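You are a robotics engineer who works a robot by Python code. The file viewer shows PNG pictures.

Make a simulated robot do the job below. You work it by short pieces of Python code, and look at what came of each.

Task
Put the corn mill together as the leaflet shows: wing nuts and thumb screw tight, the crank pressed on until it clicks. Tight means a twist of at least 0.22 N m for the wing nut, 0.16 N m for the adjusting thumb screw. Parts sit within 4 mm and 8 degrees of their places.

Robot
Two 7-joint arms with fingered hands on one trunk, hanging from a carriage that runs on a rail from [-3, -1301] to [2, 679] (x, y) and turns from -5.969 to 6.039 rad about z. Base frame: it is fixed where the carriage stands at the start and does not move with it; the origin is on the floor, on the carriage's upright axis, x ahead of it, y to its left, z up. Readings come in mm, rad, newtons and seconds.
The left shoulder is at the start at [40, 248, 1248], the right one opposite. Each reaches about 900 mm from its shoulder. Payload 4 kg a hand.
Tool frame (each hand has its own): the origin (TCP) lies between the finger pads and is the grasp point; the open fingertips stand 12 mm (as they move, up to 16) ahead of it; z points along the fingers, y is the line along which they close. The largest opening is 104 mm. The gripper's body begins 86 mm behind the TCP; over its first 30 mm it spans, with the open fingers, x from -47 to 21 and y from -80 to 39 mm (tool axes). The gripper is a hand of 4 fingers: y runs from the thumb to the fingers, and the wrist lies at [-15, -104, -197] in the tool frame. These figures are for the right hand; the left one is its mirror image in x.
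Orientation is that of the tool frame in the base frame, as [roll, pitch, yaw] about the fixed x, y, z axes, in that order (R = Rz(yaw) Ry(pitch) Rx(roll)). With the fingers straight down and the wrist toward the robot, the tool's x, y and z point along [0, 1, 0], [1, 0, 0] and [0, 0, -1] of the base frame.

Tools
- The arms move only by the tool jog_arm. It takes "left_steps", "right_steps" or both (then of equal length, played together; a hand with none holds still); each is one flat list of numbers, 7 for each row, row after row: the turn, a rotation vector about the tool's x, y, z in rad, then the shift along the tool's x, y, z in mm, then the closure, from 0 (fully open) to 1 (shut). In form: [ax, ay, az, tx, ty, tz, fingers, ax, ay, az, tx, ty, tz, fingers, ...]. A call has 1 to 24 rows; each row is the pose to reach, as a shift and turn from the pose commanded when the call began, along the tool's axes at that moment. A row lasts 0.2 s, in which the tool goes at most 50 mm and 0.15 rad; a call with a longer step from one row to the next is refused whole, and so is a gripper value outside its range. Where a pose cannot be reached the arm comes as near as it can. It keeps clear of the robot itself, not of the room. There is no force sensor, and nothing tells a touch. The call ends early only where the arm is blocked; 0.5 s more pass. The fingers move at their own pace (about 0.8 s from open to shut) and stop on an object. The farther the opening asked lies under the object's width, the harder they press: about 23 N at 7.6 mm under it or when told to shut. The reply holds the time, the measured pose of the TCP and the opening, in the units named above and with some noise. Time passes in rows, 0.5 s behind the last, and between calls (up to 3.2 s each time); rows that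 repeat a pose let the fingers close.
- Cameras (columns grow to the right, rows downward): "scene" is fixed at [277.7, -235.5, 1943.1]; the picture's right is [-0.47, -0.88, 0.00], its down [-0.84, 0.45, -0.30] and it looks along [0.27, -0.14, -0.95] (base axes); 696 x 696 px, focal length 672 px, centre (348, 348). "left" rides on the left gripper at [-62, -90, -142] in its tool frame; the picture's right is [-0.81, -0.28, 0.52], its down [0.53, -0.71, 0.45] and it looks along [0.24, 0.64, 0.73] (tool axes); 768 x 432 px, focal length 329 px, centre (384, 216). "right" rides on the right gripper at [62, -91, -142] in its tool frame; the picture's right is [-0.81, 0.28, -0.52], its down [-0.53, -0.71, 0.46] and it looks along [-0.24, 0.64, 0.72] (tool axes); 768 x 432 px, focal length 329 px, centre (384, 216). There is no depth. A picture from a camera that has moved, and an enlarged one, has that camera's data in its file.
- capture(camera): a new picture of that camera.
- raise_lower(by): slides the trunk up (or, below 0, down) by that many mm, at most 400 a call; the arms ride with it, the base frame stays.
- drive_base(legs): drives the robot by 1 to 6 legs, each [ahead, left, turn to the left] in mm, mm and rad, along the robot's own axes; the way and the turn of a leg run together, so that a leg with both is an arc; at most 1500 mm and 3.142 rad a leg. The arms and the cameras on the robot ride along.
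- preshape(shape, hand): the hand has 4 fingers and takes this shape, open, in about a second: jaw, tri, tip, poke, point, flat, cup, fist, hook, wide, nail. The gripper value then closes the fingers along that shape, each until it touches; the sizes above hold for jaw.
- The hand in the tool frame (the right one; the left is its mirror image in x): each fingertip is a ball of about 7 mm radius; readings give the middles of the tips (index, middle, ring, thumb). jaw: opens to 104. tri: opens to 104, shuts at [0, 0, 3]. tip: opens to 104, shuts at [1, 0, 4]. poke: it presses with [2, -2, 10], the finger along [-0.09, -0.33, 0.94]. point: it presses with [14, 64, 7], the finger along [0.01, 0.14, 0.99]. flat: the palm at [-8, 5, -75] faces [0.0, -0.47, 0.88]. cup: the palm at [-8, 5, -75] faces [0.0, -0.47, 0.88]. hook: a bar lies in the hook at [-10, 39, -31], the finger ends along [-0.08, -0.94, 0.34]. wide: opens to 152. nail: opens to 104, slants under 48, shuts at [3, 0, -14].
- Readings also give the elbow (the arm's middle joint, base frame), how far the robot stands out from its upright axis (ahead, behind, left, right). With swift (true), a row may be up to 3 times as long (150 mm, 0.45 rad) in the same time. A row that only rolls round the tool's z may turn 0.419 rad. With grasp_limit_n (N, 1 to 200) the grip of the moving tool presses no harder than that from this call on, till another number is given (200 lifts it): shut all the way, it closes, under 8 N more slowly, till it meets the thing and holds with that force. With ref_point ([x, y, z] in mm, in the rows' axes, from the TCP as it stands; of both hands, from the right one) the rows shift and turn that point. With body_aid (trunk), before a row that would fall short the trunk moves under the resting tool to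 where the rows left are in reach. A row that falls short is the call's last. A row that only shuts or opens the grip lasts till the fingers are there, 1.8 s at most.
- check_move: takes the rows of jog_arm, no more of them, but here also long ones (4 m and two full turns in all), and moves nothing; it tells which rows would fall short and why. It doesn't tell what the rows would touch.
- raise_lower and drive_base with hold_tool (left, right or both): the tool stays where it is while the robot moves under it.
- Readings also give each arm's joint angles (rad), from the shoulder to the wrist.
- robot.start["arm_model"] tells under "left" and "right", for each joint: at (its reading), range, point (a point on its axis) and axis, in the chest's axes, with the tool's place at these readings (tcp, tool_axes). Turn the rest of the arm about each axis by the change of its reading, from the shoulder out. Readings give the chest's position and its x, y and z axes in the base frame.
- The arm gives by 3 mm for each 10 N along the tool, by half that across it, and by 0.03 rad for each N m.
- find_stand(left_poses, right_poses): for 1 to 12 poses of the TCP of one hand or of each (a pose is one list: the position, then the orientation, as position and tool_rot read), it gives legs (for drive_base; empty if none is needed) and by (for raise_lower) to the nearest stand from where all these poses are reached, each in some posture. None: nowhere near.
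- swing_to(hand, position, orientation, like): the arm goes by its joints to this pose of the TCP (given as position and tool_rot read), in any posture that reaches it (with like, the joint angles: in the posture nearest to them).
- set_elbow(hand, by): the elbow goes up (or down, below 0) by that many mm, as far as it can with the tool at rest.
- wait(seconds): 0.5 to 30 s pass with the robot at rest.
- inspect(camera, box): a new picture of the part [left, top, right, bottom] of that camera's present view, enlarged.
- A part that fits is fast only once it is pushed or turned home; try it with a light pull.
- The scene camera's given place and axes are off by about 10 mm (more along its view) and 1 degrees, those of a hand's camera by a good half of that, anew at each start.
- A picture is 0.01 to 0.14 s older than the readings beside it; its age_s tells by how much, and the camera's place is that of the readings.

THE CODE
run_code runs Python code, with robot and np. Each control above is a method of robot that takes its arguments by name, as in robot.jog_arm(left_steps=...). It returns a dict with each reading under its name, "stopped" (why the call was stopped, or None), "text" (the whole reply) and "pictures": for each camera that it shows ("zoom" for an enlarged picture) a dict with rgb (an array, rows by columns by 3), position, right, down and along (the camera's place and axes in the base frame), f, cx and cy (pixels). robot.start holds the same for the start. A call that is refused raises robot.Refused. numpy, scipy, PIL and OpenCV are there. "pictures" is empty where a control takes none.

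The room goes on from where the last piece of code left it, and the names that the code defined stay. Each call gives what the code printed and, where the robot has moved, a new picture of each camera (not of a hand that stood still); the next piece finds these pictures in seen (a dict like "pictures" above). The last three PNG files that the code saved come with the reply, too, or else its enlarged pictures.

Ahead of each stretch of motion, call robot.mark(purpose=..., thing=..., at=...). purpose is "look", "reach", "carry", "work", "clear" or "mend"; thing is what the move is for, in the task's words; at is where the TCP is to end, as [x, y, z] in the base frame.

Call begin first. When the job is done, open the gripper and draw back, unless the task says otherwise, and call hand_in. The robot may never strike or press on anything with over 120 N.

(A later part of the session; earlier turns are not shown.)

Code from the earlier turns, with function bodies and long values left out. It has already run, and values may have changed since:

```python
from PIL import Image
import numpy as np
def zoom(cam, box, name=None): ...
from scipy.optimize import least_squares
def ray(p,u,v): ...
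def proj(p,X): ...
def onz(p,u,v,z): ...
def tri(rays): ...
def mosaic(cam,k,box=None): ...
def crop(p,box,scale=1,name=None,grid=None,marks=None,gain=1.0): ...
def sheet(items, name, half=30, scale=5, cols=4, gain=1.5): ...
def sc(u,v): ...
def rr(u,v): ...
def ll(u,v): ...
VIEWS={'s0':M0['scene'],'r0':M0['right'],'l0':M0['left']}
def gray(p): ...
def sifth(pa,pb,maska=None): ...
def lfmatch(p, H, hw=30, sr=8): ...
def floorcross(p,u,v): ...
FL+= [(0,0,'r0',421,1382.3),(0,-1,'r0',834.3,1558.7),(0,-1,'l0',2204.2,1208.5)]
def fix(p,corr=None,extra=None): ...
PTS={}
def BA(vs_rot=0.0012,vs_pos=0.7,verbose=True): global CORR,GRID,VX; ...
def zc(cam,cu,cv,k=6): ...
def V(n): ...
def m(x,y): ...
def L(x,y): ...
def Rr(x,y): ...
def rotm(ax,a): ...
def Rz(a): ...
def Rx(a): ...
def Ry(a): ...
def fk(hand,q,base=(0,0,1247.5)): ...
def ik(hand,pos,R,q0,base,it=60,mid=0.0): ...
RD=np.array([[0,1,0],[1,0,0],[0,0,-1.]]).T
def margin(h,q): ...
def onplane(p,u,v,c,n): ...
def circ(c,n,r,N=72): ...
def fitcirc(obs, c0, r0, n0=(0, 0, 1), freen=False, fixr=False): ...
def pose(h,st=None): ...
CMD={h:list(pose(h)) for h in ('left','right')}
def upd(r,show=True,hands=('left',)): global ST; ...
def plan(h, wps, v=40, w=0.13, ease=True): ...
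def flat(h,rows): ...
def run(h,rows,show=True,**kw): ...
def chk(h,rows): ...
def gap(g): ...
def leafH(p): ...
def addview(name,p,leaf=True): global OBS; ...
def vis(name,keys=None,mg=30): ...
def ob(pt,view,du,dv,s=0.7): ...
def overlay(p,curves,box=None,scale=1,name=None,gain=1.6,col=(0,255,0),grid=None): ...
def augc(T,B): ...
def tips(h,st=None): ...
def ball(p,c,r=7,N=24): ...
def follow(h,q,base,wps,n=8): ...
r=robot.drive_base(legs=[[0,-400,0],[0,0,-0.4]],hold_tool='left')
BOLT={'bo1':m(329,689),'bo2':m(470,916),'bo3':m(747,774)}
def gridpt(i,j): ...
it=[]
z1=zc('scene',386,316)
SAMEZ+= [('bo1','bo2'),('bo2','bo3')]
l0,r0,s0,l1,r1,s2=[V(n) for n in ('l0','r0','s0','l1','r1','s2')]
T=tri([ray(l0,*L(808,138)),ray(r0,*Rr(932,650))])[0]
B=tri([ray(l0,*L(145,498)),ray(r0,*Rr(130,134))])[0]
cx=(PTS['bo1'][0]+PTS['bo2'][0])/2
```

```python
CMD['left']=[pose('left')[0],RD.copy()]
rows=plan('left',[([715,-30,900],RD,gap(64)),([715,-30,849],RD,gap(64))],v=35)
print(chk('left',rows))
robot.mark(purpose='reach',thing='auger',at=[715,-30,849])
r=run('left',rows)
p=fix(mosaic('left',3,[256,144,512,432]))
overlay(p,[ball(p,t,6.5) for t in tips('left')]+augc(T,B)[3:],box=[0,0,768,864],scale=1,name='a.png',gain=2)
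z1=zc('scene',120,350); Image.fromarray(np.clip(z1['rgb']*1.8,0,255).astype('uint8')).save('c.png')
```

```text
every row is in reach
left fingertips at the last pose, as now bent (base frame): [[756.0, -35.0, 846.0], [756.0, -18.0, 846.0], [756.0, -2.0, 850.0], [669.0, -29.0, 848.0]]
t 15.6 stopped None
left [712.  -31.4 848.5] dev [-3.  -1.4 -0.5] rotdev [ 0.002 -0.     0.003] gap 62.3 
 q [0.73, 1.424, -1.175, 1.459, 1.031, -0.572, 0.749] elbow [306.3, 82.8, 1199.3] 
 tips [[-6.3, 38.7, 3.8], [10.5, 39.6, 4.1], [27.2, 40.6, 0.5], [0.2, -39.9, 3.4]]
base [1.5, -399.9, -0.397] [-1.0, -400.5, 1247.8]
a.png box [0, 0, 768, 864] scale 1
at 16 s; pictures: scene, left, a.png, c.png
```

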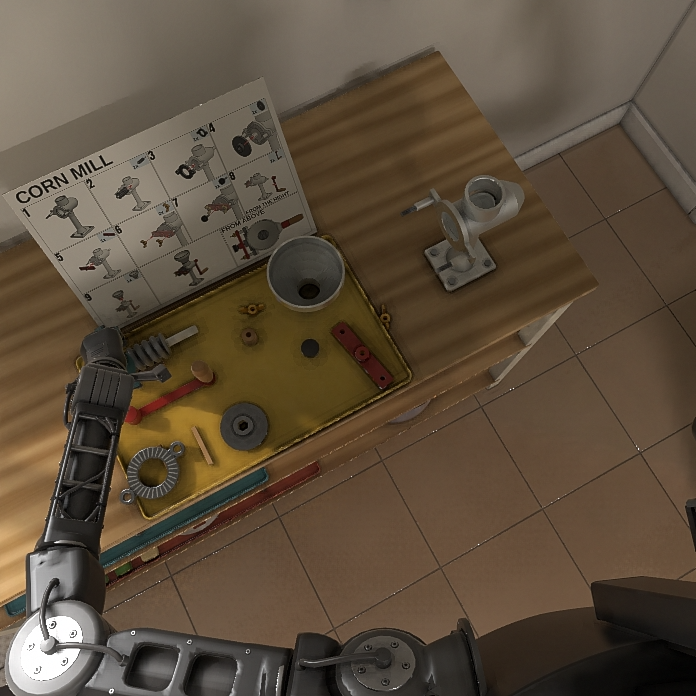

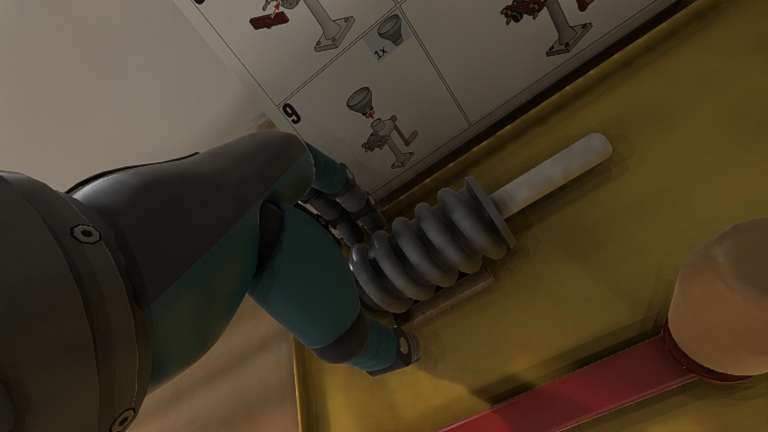

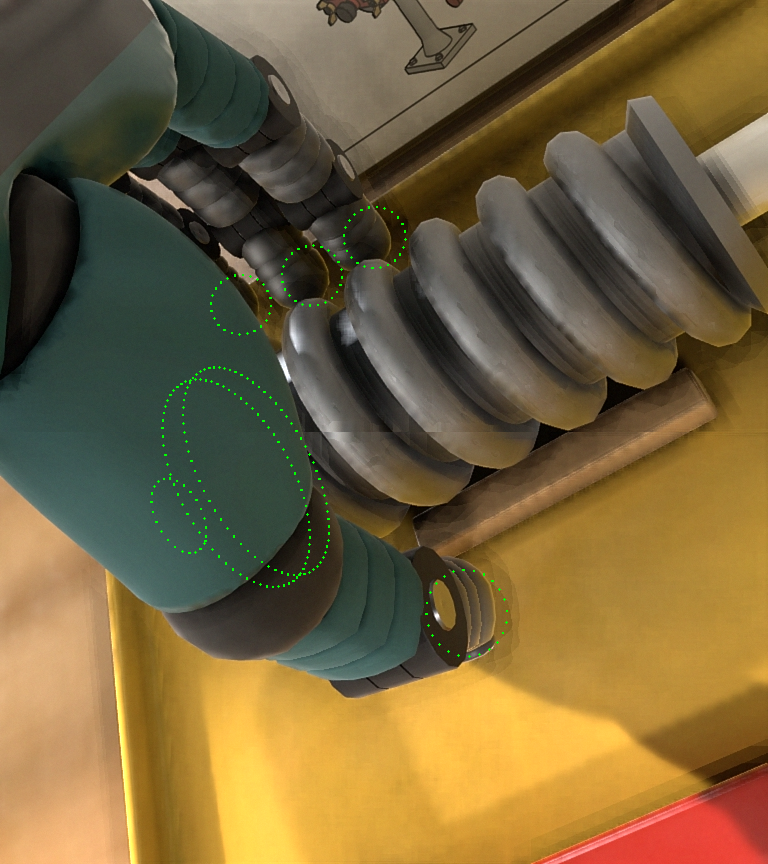

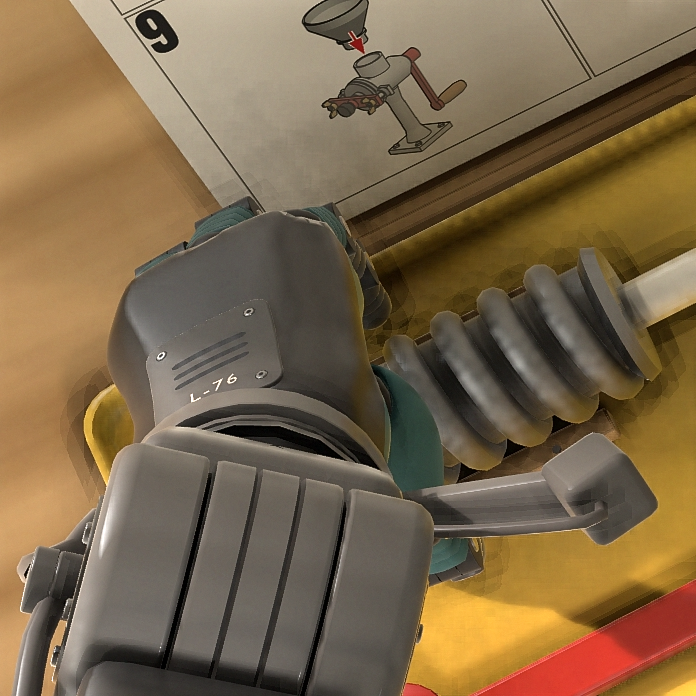

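```python
addview('l3',mosaic('left',2,[384,0,768,216]))
robot.mark(purpose='reach',thing='auger',at=[715,-31,849])
p0=CMD['left'][0]+[2.5,0,0]
r=run('left',[(p0,RD,gap(50)),(p0,RD,1.0)])
z1=zc('left',430,260,3); Image.fromarray(np.clip(z1['rgb']*1.8,0,255).astype('uint8')).save('c.png')
```

```text
l3 leaflet pts 0
t 17.5 stopped None
left [715.  -30.1 847.6] dev [-2.5 -0.1 -1.4] rotdev [-0.     0.001  0.   ] gap 37.2 
 q [0.731, 1.419, -1.173, 1.447, 1.044, -0.572, 0.73] elbow [307.0, 82.6, 1196.7] 
 tips [[-6.2, 26.5, 4.1], [12.0, 25.9, 4.1], [27.7, 26.9, -0.2], [0.3, -28.3, 2.4]]
base [1.5, -399.9, -0.397] [-1.2, -400.5, 1247.8]
at 18 s; pictures: scene, left, c.png
```

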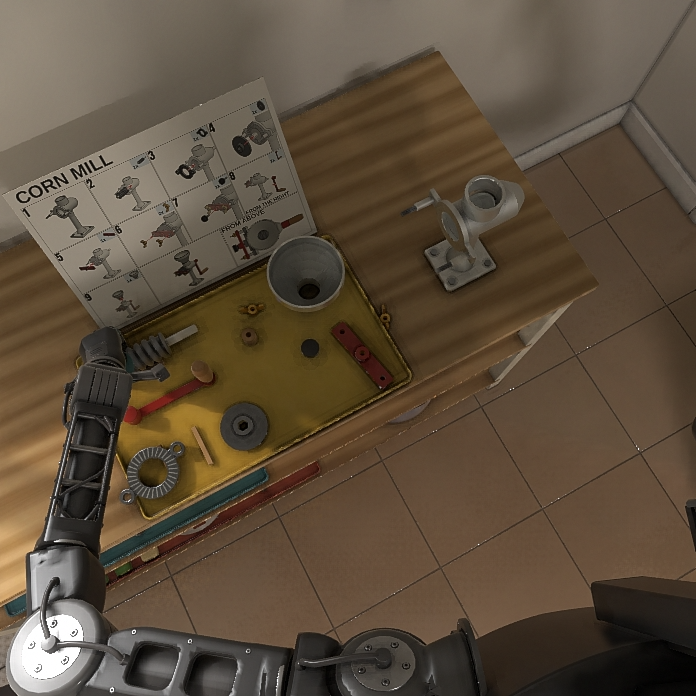

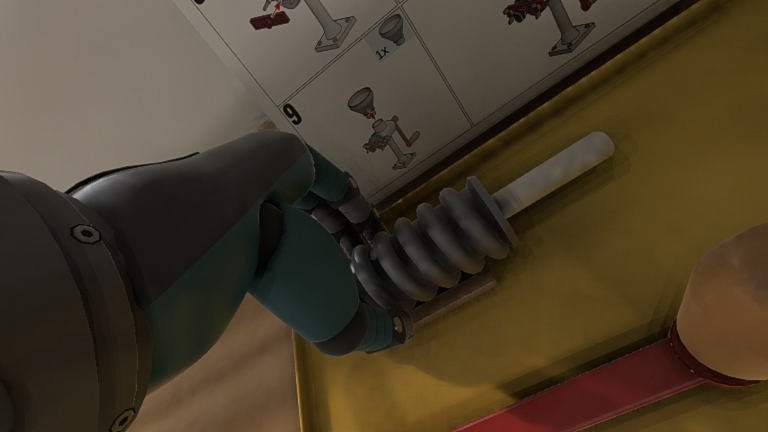

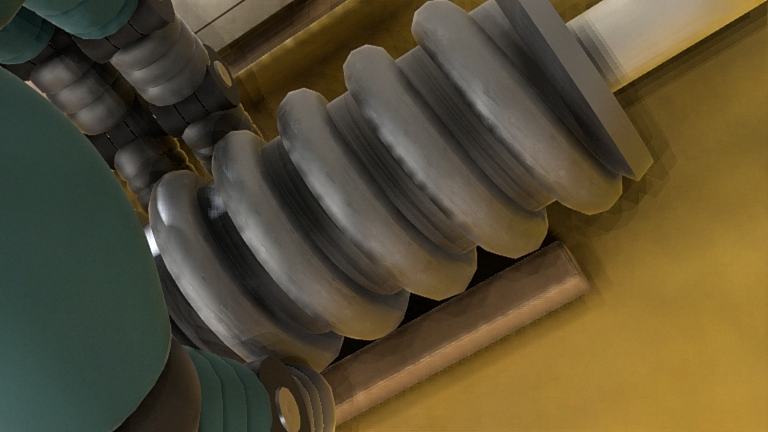

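```python
del VIEWS['l3']
GA=pose('left'); pa0=fix(mosaic('left',2,[300,100,684,316]))
robot.mark(purpose='carry',thing='auger',at=[616,-430,1007])
r=run('left',plan('left',[([717.5,-30,895],RD,1.0)],v=16))
pa1=fix(mosaic('left',2,[300,100,684,316]))
def held(X,G,h='left'):
    p,R=pose(h); return (np.atleast_2d(X)-G[0])@G[1]@R.T+p
overlay(pa0,augc(T,B),box=[0,0,768,432],scale=1.3,name='a.png',gain=2)
_=overlay(pa1,[held(c,GA) for c in augc(T,B)],box=[0,0,768,432],scale=1.3,name='b.png',gain=2)
```

```text
t 18.7 stopped None
left [715.1 -29.3 894.1] dev [-2.4  0.7 -0.9] rotdev [ 0.007 -0.001  0.005] gap 36.2 
 q [0.77, 1.482, -1.127, 1.518, 1.094, -0.66, 0.689] elbow [299.1, 89.1, 1217.6] 
 tips [[-6.2, 26.5, 4.1], [11.9, 25.3, 3.6], [27.3, 25.7, 0.0], [-1.3, -28.4, 3.0]]
base [1.5, -399.9, -0.397] [-1.5, -400.7, 1247.7]
a.png box [0, 0, 768, 432] scale 1.3
b.png box [0, 0, 768, 432] scale 1.3
at 19 s; pictures: scene, left, a.png, b.png
```

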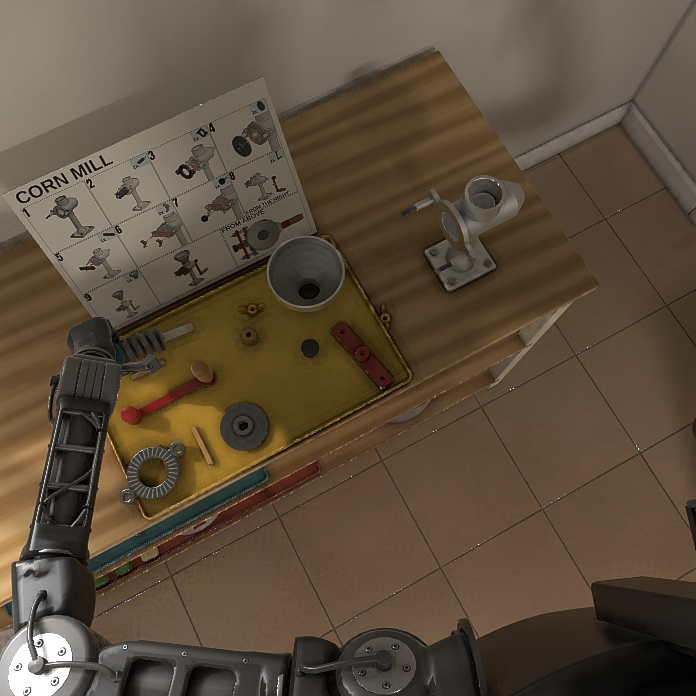

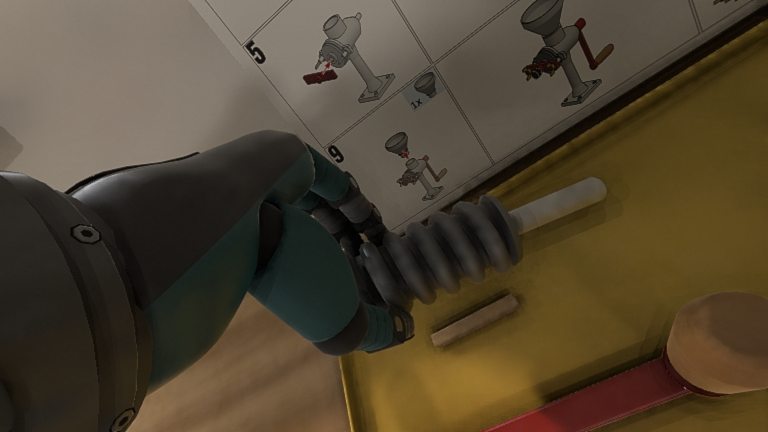

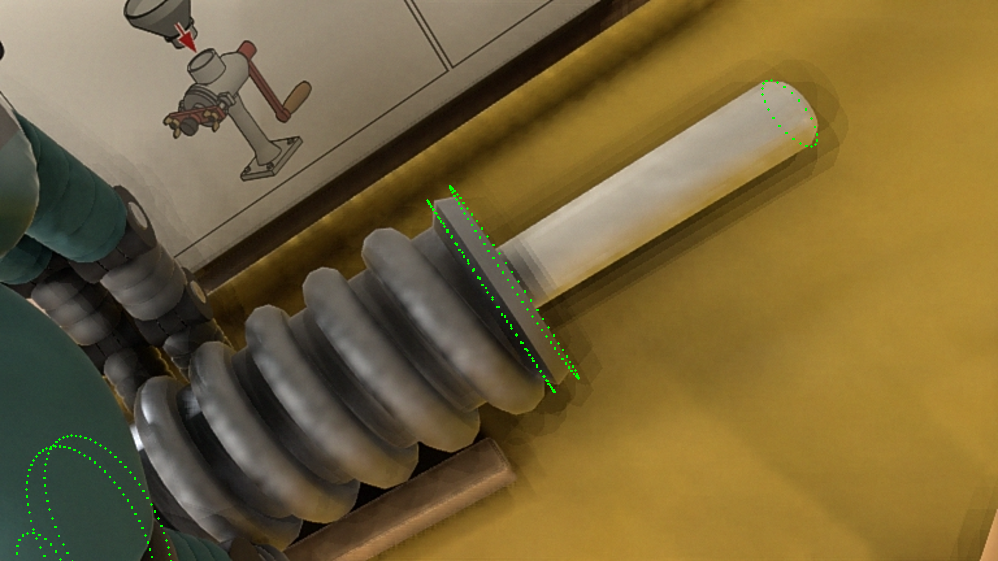

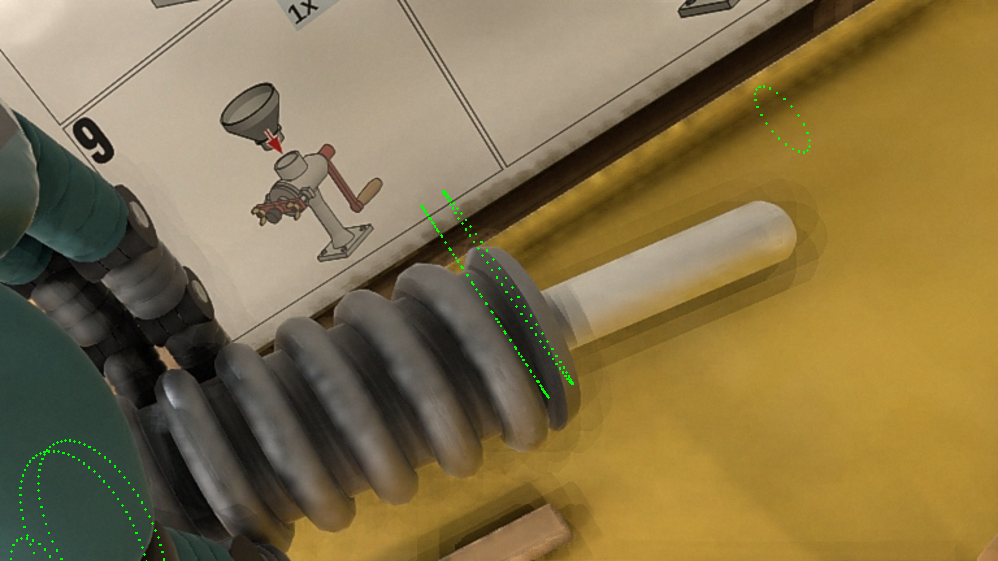

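```python
z1=fix(zc('scene',150,335)); Image.fromarray(np.clip(z1['rgb']*1.8,0,255).astype('uint8')).save('a.png')
pa2=fix(mosaic('left',2,[300,100,684,316])); crop(pa2,[0,0,768,432],1.3,'b.png',gain=2)
```

```text
at 19 s; pictures: a.png, b.png
```

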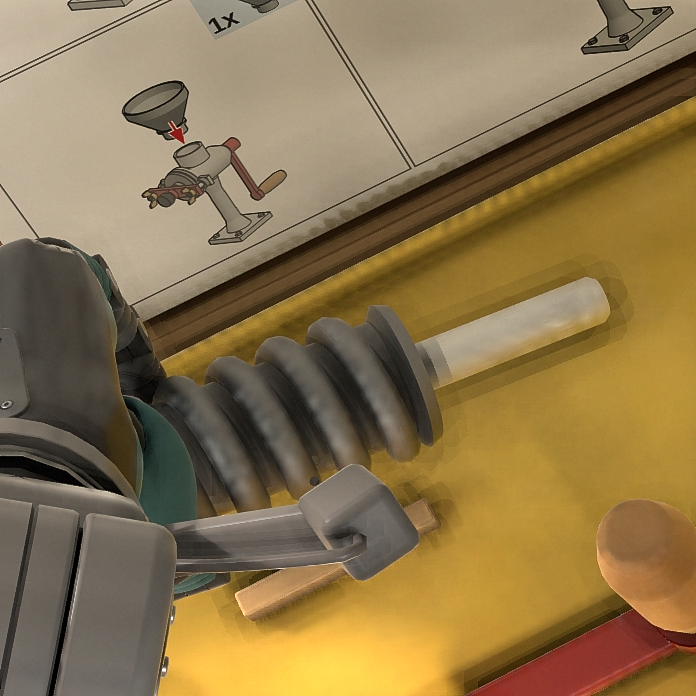

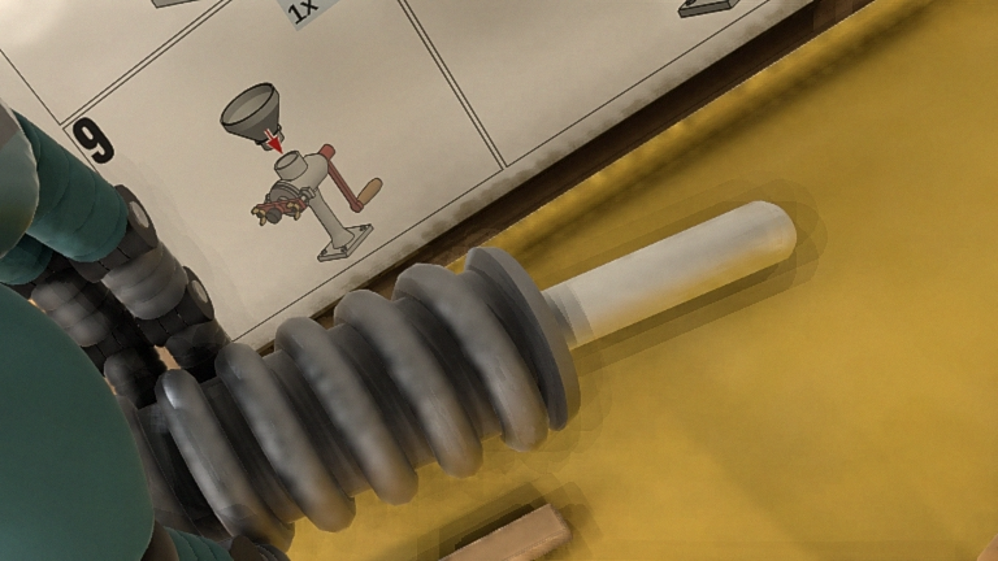

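```python
Tn=tri([ray(z1,597,297),ray(pa2,772/1.3,230/1.3)]); Cn=tri([ray(z1,418,367),ray(pa2,536/1.3,330/1.3)])
print(Tn,Cn); d=Tn[0]-Cn[0]; print(d/np.linalg.norm(d),np.linalg.norm(d))
print(tips('left'))
```

```text
(array([ 719.082, -151.667,  854.864]), [np.float64(0.5797612699714081), np.float64(0.5797612699712938)]) (array([719.294, -99.65 , 867.386]), [np.float64(0.6163183685318399), np.float64(0.6163183685316791)])
[-0.004 -0.972 -0.234] 53.50278450923793
[[741.634 -35.333 889.972]
 [740.34  -17.244 890.598]
 [740.658  -1.867 894.306]
 [686.709 -30.727 891.074]]
at 19 s; pictures: none, as the robot has not moved
```

```python
Tn=tri([ray(z1,602,295),ray(pa2,784/1.3,225/1.3)]); print(Tn)
X0=np.array([714.6,0,0]);NX=np.array([1.,0,0])
for p,w in [(z1,(602,295)),(pa2,(784/1.3,225/1.3)),(z1,(418,367)),(pa2,(536/1.3,330/1.3))]: print(onplane(p,*w,X0,NX))
Tn=onplane(pa2,784/1.3,225/1.3,X0,NX); Cn=onplane(pa2,536/1.3,330/1.3,X0,NX); a=(Tn-Cn)/np.linalg.norm(Tn-Cn); print(a)
def augm(T,a):
    return [circ(T-a*2,a,7,24),circ(T,a,5,24),circ(T-a*57,a,7,24),circ(T-a*57,a,19),circ(T-a*61,a,21),circ(T-a*160,a,21.5),circ(T-a*155,a,21.5),circ(T-a*178,a,8,24)]
overlay(pa2,augm(Tn,a),box=[0,0,768,432],scale=1.3,name='a.png',gain=2)
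_=overlay(z1,augm(Tn,a),box=[0,100,696,696],scale=1.3,name='b.png',gain=2)
```

```text
(array([ 717.917, -153.372,  856.867]), [np.float64(0.7951026902830102), np.float64(0.7951026902830217)])
[ 714.6   -153.813  867.145]
[ 714.6   -152.03   861.585]
[ 714.6   -100.672  880.06 ]
[714.6   -99.91  874.834]
[ 0.    -0.969 -0.246]
a.png box [0, 0, 768, 432] scale 1.3
b.png box [0, 100, 696, 696] scale 1.3
at 19 s; pictures: a.png, b.png
```

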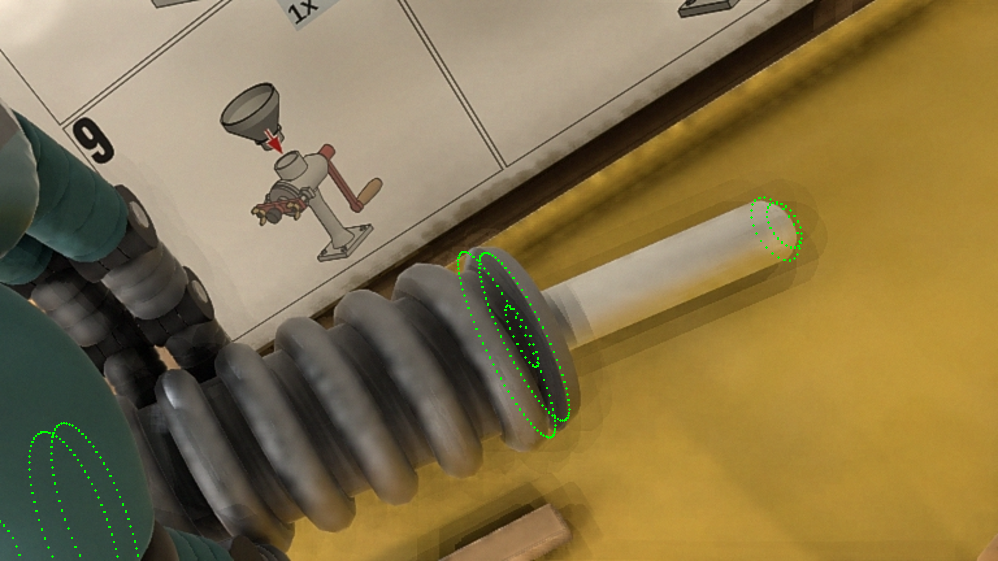

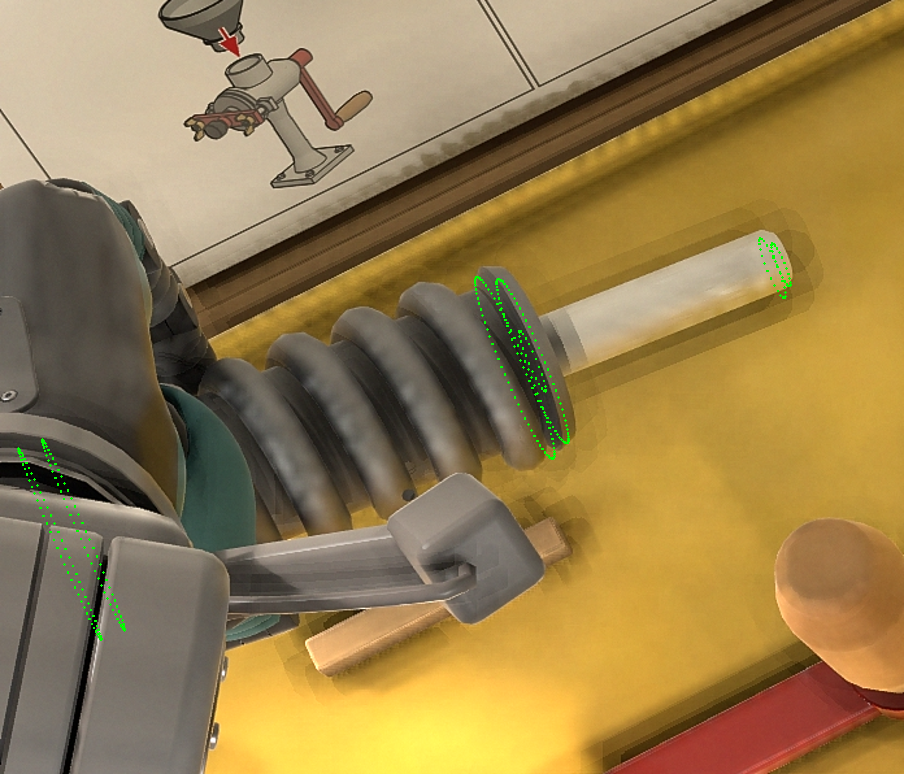

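```python
addview('l4',mosaic('left',2,[384,0,768,216])); s=BA(verbose=False); print(VX['l4'])
def zz(cam,cu,cv,k,name,view=None,gain=1.8):
    p=zc(cam,cu,cv,k); p=fix(p,None,VX.get(view)); Image.fromarray(np.clip(p['rgb']*float(gain),0,255).astype('uint8')).save(name); return p
za=zz('left',540,215,4,'a.png','l4'); zb=zz('scene',170,335,10,'b.png'); print(zb['f'])
```

```text
l4 leaflet pts 0
[ 0.  0. -0. -0.  0. -0.]
6779.4
at 19 s; pictures: a.png, b.png
```

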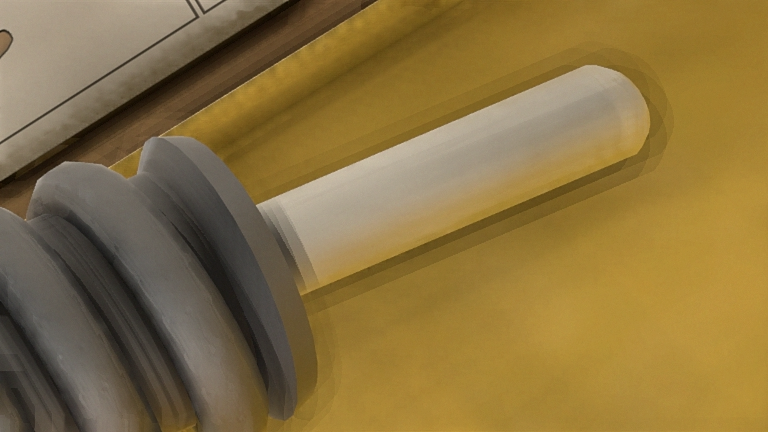

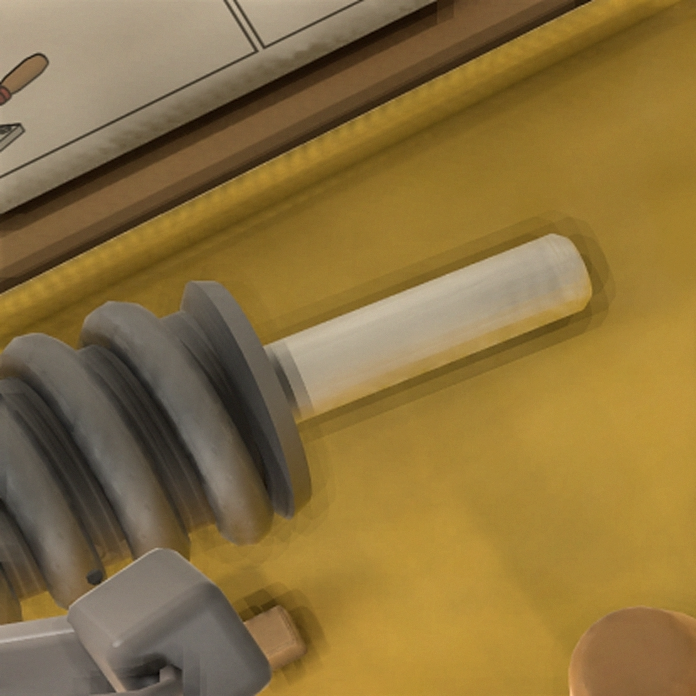

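```python
def dcurve(Q,u,v):
    i=np.argmin(((Q-[u,v])**2).sum(1)); n=len(Q); t=Q[(i+1)%n]-Q[i-1]; t/=np.linalg.norm(t); d=np.array([u,v])-Q[i]; return d[0]*t[1]-d[1]*t[0]
def dcyl(p,u,v,c,a,r):
    o,d=ray(p,u,v); n=np.cross(d,a); n/=np.linalg.norm(n); return (abs((c-o)@n)-r)*p['f']/np.linalg.norm(c-o)
def fitaug(obs,T0,a0,shape=(7,5.5,57,19.5,61,21),sig=(.1,.7,1,.7,1,.3)):
    def f(x):
        T=x[:3]; a=np.array([x[3],-1,x[4]]); a/=np.linalg.norm(a); rs,rt,s1,r1,s2,r2=x[5:]; out=[]
        for p,k,W in obs:
            if k=='shaft': out+=[dcyl(p,u,v,T-30*a,a,rs) for u,v in W]
            else:
                s,r={'tip':(0,rt),'front':(s1,r1),'back':(s2,r2)}[k]; Q=proj(p,circ(T-s*a,a,r,360)); out+=[dcurve(Q,u,v) for u,v in W]
        return np.r_[np.array(out)/1.5,(x[5:]-shape)/np.array(sig)]
    s=least_squares(f,np.r_[T0,a0[0]/-a0[1],a0[2]/-a0[1],shape],loss='soft_l1'); x=s.x; a=np.array([x[3],-1,x[4]]); a/=np.linalg.norm(a)
    sd=np.sqrt(np.diag(np.linalg.inv(s.jac.T@s.jac)))
    print('T',x[:3],'a',a,'shape',x[5:],'rms',np.sqrt((s.fun**2).mean()),'sd',sd[:5]); return x[:3],a
o=[(za,'shaft',[(258,205),(420,135),(582,66),(302,293),(470,222),(636,153)]),(za,'tip',[(622,73),(643,97),(650,122)]),
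(za,'back',[(143,160),(165,138),(200,165),(232,210),(262,270),(284,330),(296,385),(285,418)]),(za,'front',[(232,170),(262,215),(290,270),(310,325),(317,360)]),
(zb,'shaft',[(266,345),(545,235),(300,421),(584,309)]),(zb,'tip',[(572,241),(587,265),(592,290)]),
(zb,'back',[(192,281),(215,310),(250,375),(280,445),(292,495),(287,516)]),(zb,'front',[(245,315),(275,375),(300,430),(311,475)])]
Tn,a=fitaug(o,Tn,a)
print('axis at fingers',[ (Tn-a*((Tn[1]-t[1])/a[1])) for t in tips('left')])
print([np.linalg.norm(np.cross(t-Tn,a)) for t in tips('left')])
overlay(za,augm(Tn,a),box=[0,0,768,432],scale=1.3,name='a.png',gain=1.8)
_=overlay(zb,augm(Tn,a),box=[0,100,696,696],scale=1.3,name='b.png',gain=1.8)
```

```text
T [ 718.442 -152.843  855.313] a [ 0.027 -0.955 -0.296] shape [ 6.907  5.461 57.503 21.16  60.623 21.206] rms 1.5607607561086294 sd [0.366 0.288 0.654 0.006 0.011]
axis at fingers [array([715.136, -35.333, 891.676]), array([714.626, -17.244, 897.273]), array([714.194,  -1.867, 902.031]), array([715.006, -30.727, 893.101])]
[np.float64(26.52551795741615), np.float64(26.431644314105604), np.float64(27.405202513850256), np.float64(28.369106418804027)]
a.png box [0, 0, 768, 432] scale 1.3
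b.png box [0, 100, 696, 696] scale 1.3
at 19 s; pictures: a.png, b.png
```

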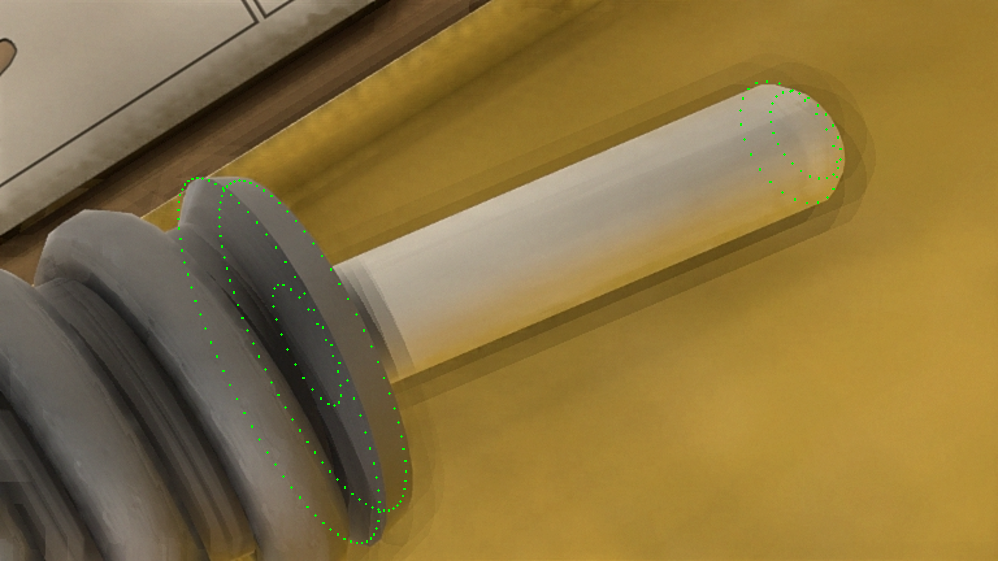

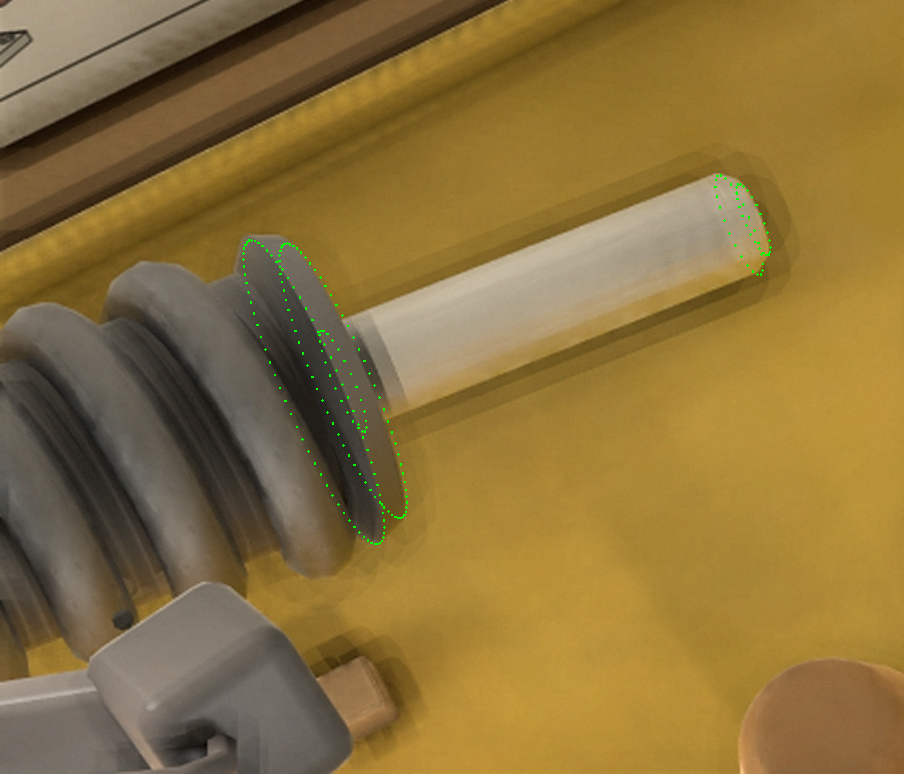

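```python
def totool(X,h='left'):
    p,R=pose(h); return (np.array(X)-p)@R
def fromtool(x,h='left'):
    p,R=pose(h); return p+np.array(x)@R.T
def align(a,b):
    c=np.cross(a,b); s=np.linalg.norm(c)
    return np.eye(3) if s<1e-9 else rotm(c,np.arctan2(s,np.dot(a,b)))
Tt=totool(Tn); at=pose('left')[1].T@a; print(Tt,at)
AX=np.array([0,-1.,0])
R1=align(a,AX)@CMD['left'][1]
robot.mark(purpose='carry',thing='auger',at=[616,-430,1007])
rows=plan('left',[([715,-33,915],R1,1.0)],v=10,w=0.07); print(len(rows),chk('left',rows))
r=run('left',rows)
za=fix(zc('left',540,215,4)); 
cv=augm(fromtool(Tt),pose('left')[1]@at)
overlay(za,cv,box=[0,0,768,432],scale=1.3,name='a.png',gain=1.8)
```

```text
[-123.827    2.677   37.923] [-0.957  0.022  0.289]
5 every row is in reach
left fingertips at the last pose, as now bent (base frame): [[739.0, -39.0, 914.0], [740.0, -23.0, 910.0], [740.0, -6.0, 907.0], [684.0, -33.0, 913.0]]
t 21.0 stopped None
left [712.1 -32.  914.8] dev [-2.9  1.  -0.2] rotdev [-0.003 -0.001  0.005] gap 35.2 
 q [0.731, 1.545, -1.117, 1.429, 1.785, -0.489, 0.216] elbow [283.0, 101.8, 1230.4] 
 tips [[-5.8, 27.0, 3.5], [10.3, 25.8, 3.3], [28.9, 18.6, -0.4], [0.3, -26.7, 3.6]]
base [1.5, -399.9, -0.397] [-1.4, -400.6, 1247.8]
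a.png box [0, 0, 768, 432] scale 1.3
at 21 s; pictures: scene, left, a.png
```

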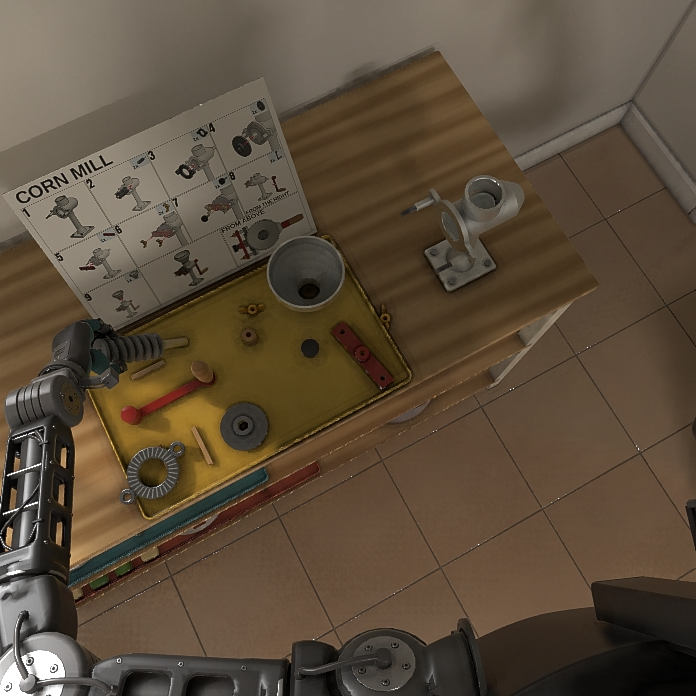

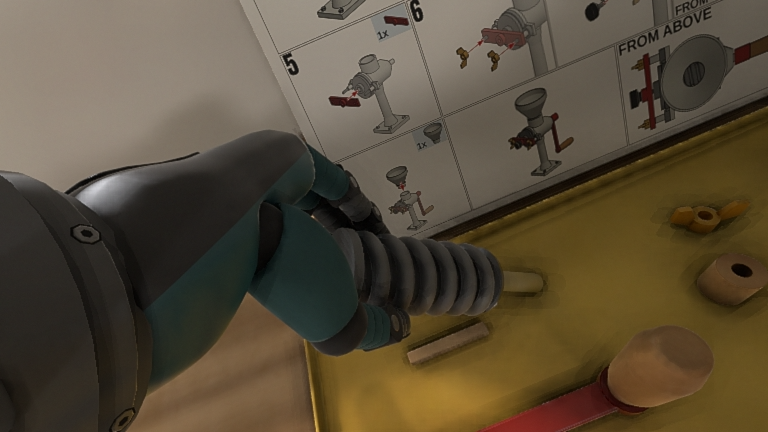

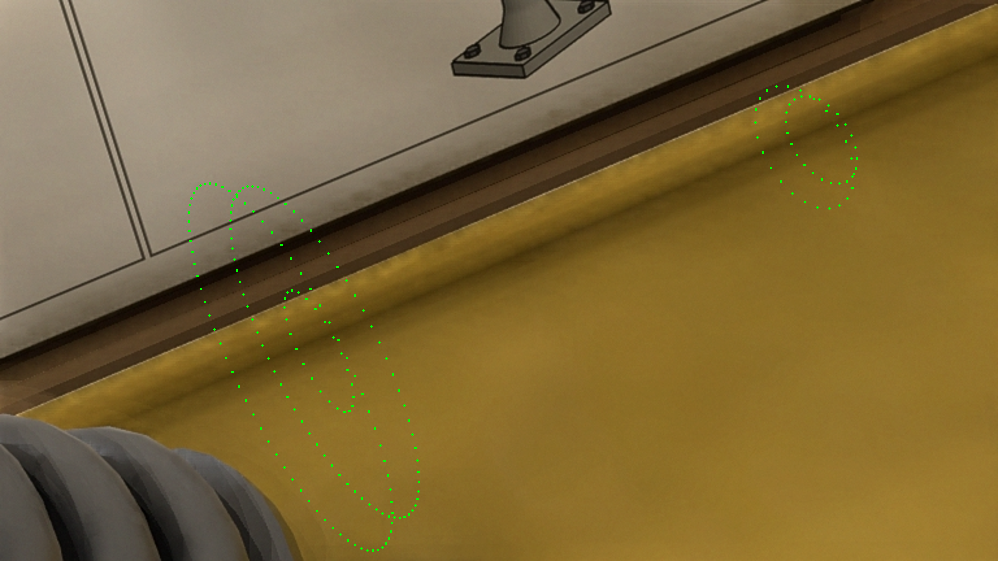

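```python
addview('l5',mosaic('left',2,[384,0,768,432]))
sheet(vis('l5',mg=5),'c.png',half=50,scale=3)
za=zz('left',480,275,4,'a.png'); zb=zz('scene',155,350,8,'b.png')
print(tips('left'))
```

```text
l5 leaflet pts 8
[[738.956 -39.176 913.334]
 [738.122 -23.728 908.715]
 [731.352  -4.716 906.658]
 [685.408 -32.197 911.132]]
at 21 s; pictures: c.png, a.png, b.png
```

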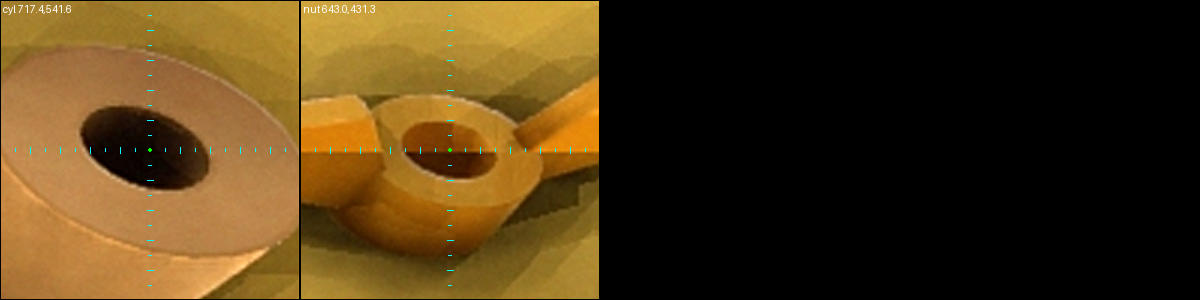

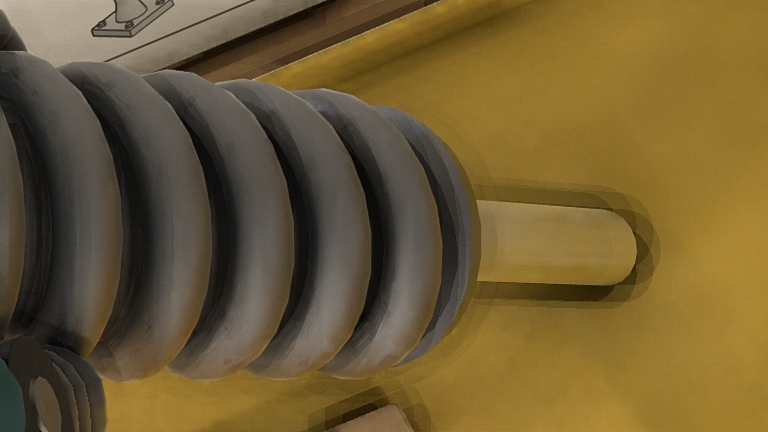

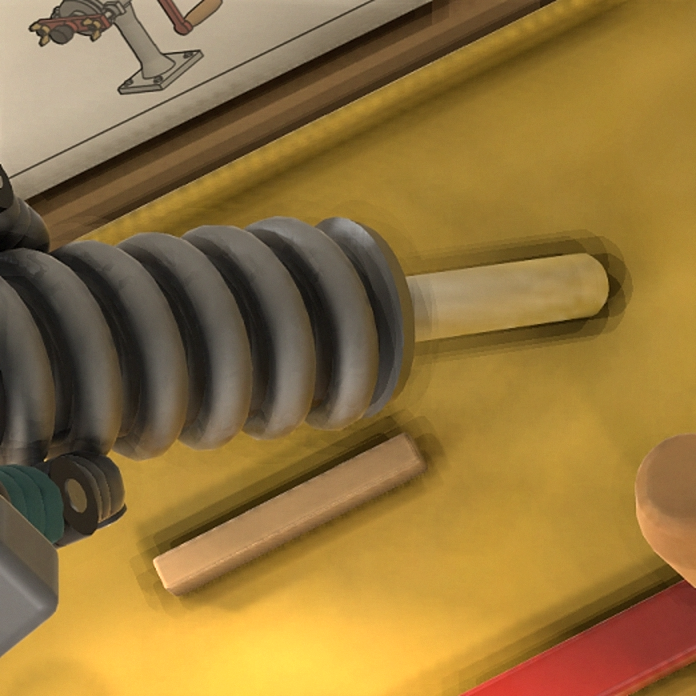

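```python
ob('cyl','l5',-1.7,-.8);ob('nut','l5',-.3,0)
s=BA(); 
za=zz('left',480,275,4,'a.png','l5'); zb=zz('scene',155,350,8,'b.png')
o=[(za,'shaft',[(482,200),(600,209),(480,281),(600,285)]),(za,'tip',[(625,221),(636,248),(626,276)]),
(za,'front',[(430,127),(462,165),(481,230),(470,300),(440,345)]),
(zb,'shaft',[(410,276),(585,253),(414,342),(585,319)]),(zb,'tip',[(602,264),(608,287),(602,308)]),
(zb,'front',[(385,238),(405,275),(414,330),(402,390)])]
Tn,a=fitaug(o,np.array([712,-135,831.]),np.array([0,-.77,-.63]))
print('axis at fingers',[ Tn+a*((t-Tn)@a) for t in tips('left')],[(t-Tn)@a for t in tips('left')])
print([np.linalg.norm(np.cross(t-Tn,a)) for t in tips('left')])
print('rail',[onz(zb,*w,831) for w in [(153,559),(405,433),(418,458),(167,586)]])
overlay(za,augm(Tn,a),box=[0,0,768,432],scale=1.3,name='a.png',gain=1.8)
_=overlay(zb,augm(Tn,a),box=[0,100,696,696],scale=1.3,name='b.png',gain=1.8)
```

```text
cost 10.892460512771672 grid [431.86  -77.68  333.358  -0.002]
scene [-1.484 -0.226  0.356] [ -6.424   0.567 -13.337] sd [0.089 0.078 0.128] [2.548 3.359 3.007]
left [-0.147 -0.686 -0.193] [ 1.096 -2.83  -8.425] sd [0.131 0.119 0.113] [2.579 2.834 2.487]
right [-0.387  0.136  0.002] [ 2.387  2.543 -3.281] sd [0.123 0.101 0.115] [2.311 2.885 2.625]
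{'s0': 0.08, 'r0': 0.11, 'l0': 0.08, 's2': 0.13, 'l1': 0.09, 'l2': 0.04, 'r1': 0.19, 'l5': 0.08, 'floor': 0.21}
barA [ 594.197 -380.401  834.233] [3.401 2.212 2.163]
barB [ 488.243 -402.259  834.25 ] [3.351 2.118 2.182]
barC [ 541.258 -391.316  844.556] [3.444 2.175 2.844]
bo1 [ 647.974 -597.198  837.247] [3.732 2.286 1.956]
bo2 [ 584.018 -597.074  837.159] [3.662 2.227 1.963]
bo3 [ 583.76  -671.228  837.101] [3.75  2.257 1.988]
cyl [ 662.179 -233.663  849.126] [3.34  2.318 2.068]
hexh [ 526.444 -155.796  842.403] [3.246 2.246 2.27 ]
hub [631.144   1.872 853.722] [3.279 2.466 2.206]
lfBL [792.613 -20.931 831.557] [3.427 2.614 2.229]
lug1 [543.778 -42.932 842.512] [3.227 2.356 2.251]
nut [ 706.232 -260.458  835.296] [3.389 2.355 2.07 ]
screw [ 586.001 -314.996  866.572] [3.352 2.213 2.196]
T [ 710.299 -132.306  828.692] a [-0.045 -0.752 -0.657] shape [ 7.009  5.881 56.764 20.352 61.    21.   ] rms 0.49030803683125984 sd [0.522 0.438 0.786 0.012 0.023]
axis at fingers [array([716.063, -36.794, 912.19 ]), array([716.451, -30.369, 917.808]), array([717.025, -20.864, 926.117]), array([716.125, -35.764, 913.091])] [np.float64(-126.99433240912367), np.float64(-135.53783167987018), np.float64(-148.17617072924418), np.float64(-128.3643595193889)]
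[np.float64(23.044853989182062), np.float64(24.421884117703975), np.float64(29.06327071712367), np.float64(30.98538078060804)]
rail [array([698.243, -23.251, 831.   ]), array([698.096, -82.535, 831.   ]), array([691.618, -82.729, 831.   ]), array([691.296, -23.537, 831.   ])]
a.png box [0, 0, 768, 432] scale 1.3
b.png box [0, 100, 696, 696] scale 1.3
at 21 s; pictures: a.png, b.png
```

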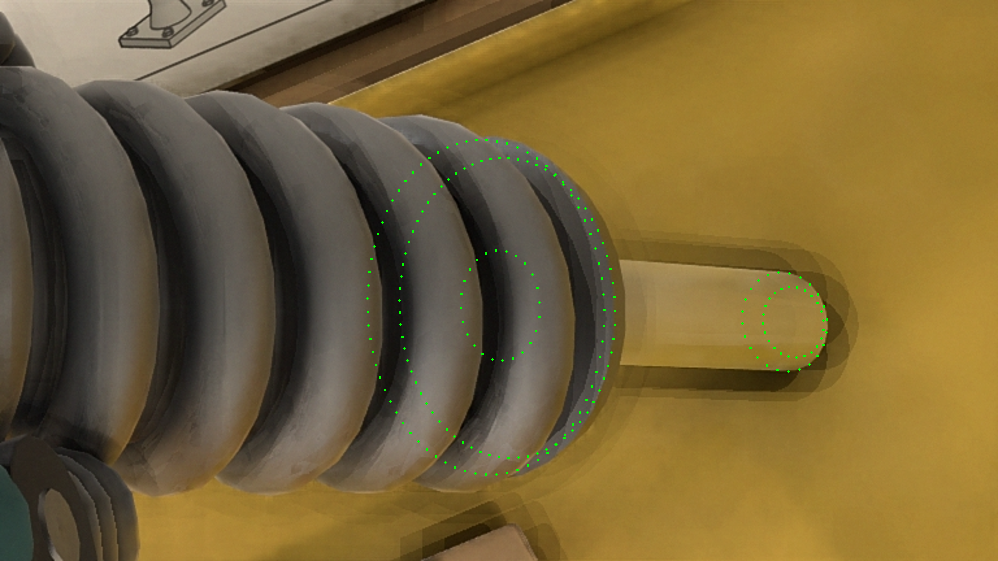

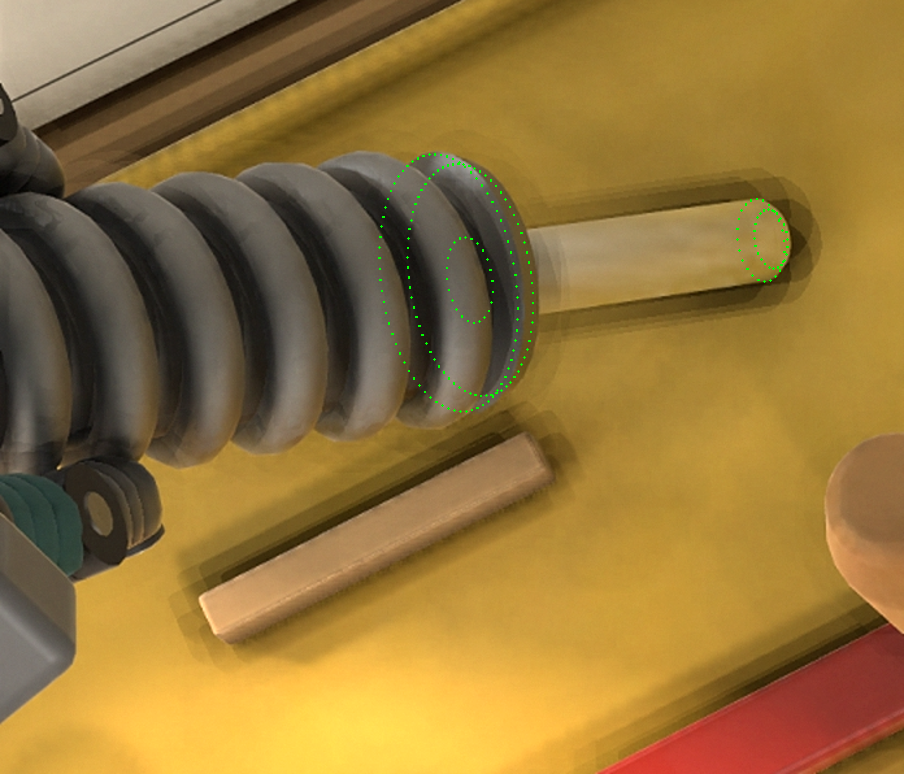

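```python
def Rt(deg): return Rx(np.radians(-deg))@RD   # hand leaning away from the mill
print(Rt(17)[:,2],R1[:,2])
robot.mark(purpose='mend',thing='auger',at=[715,-14,848])
rows=plan('left',[([716,-22,892],Rt(10),1.0),([717.5,-15,866],Rt(3),1.0),([717.5,-14,849.5],RD,1.0)],v=12,w=0.07)
rows+=[(rows[-1][0],RD,gap(58))]
r=run('left',rows)
za=zz('left',480,245,2.5,'a.png'); zb=zz('scene',150,350,6,'b.png')
```

```text
[ 0.    -0.292 -0.956] [-0.004 -0.296 -0.955]
t 23.3 stopped None
left [715.  -12.  850.9] dev [-2.5  2.   1.4] rotdev [-0.     0.004  0.004] gap 57.3 
 q [0.709, 1.435, -1.15, 1.417, 1.108, -0.552, 0.661] elbow [303.5, 83.9, 1200.2] 
 tips [[-5.8, 36.0, 3.5], [11.1, 36.0, 4.2], [27.9, 37.4, 0.5], [-0.1, -36.6, 3.3]]
base [1.5, -399.9, -0.397] [-1.0, -400.4, 1247.8]
at 23 s; pictures: scene, left, a.png, b.png
```

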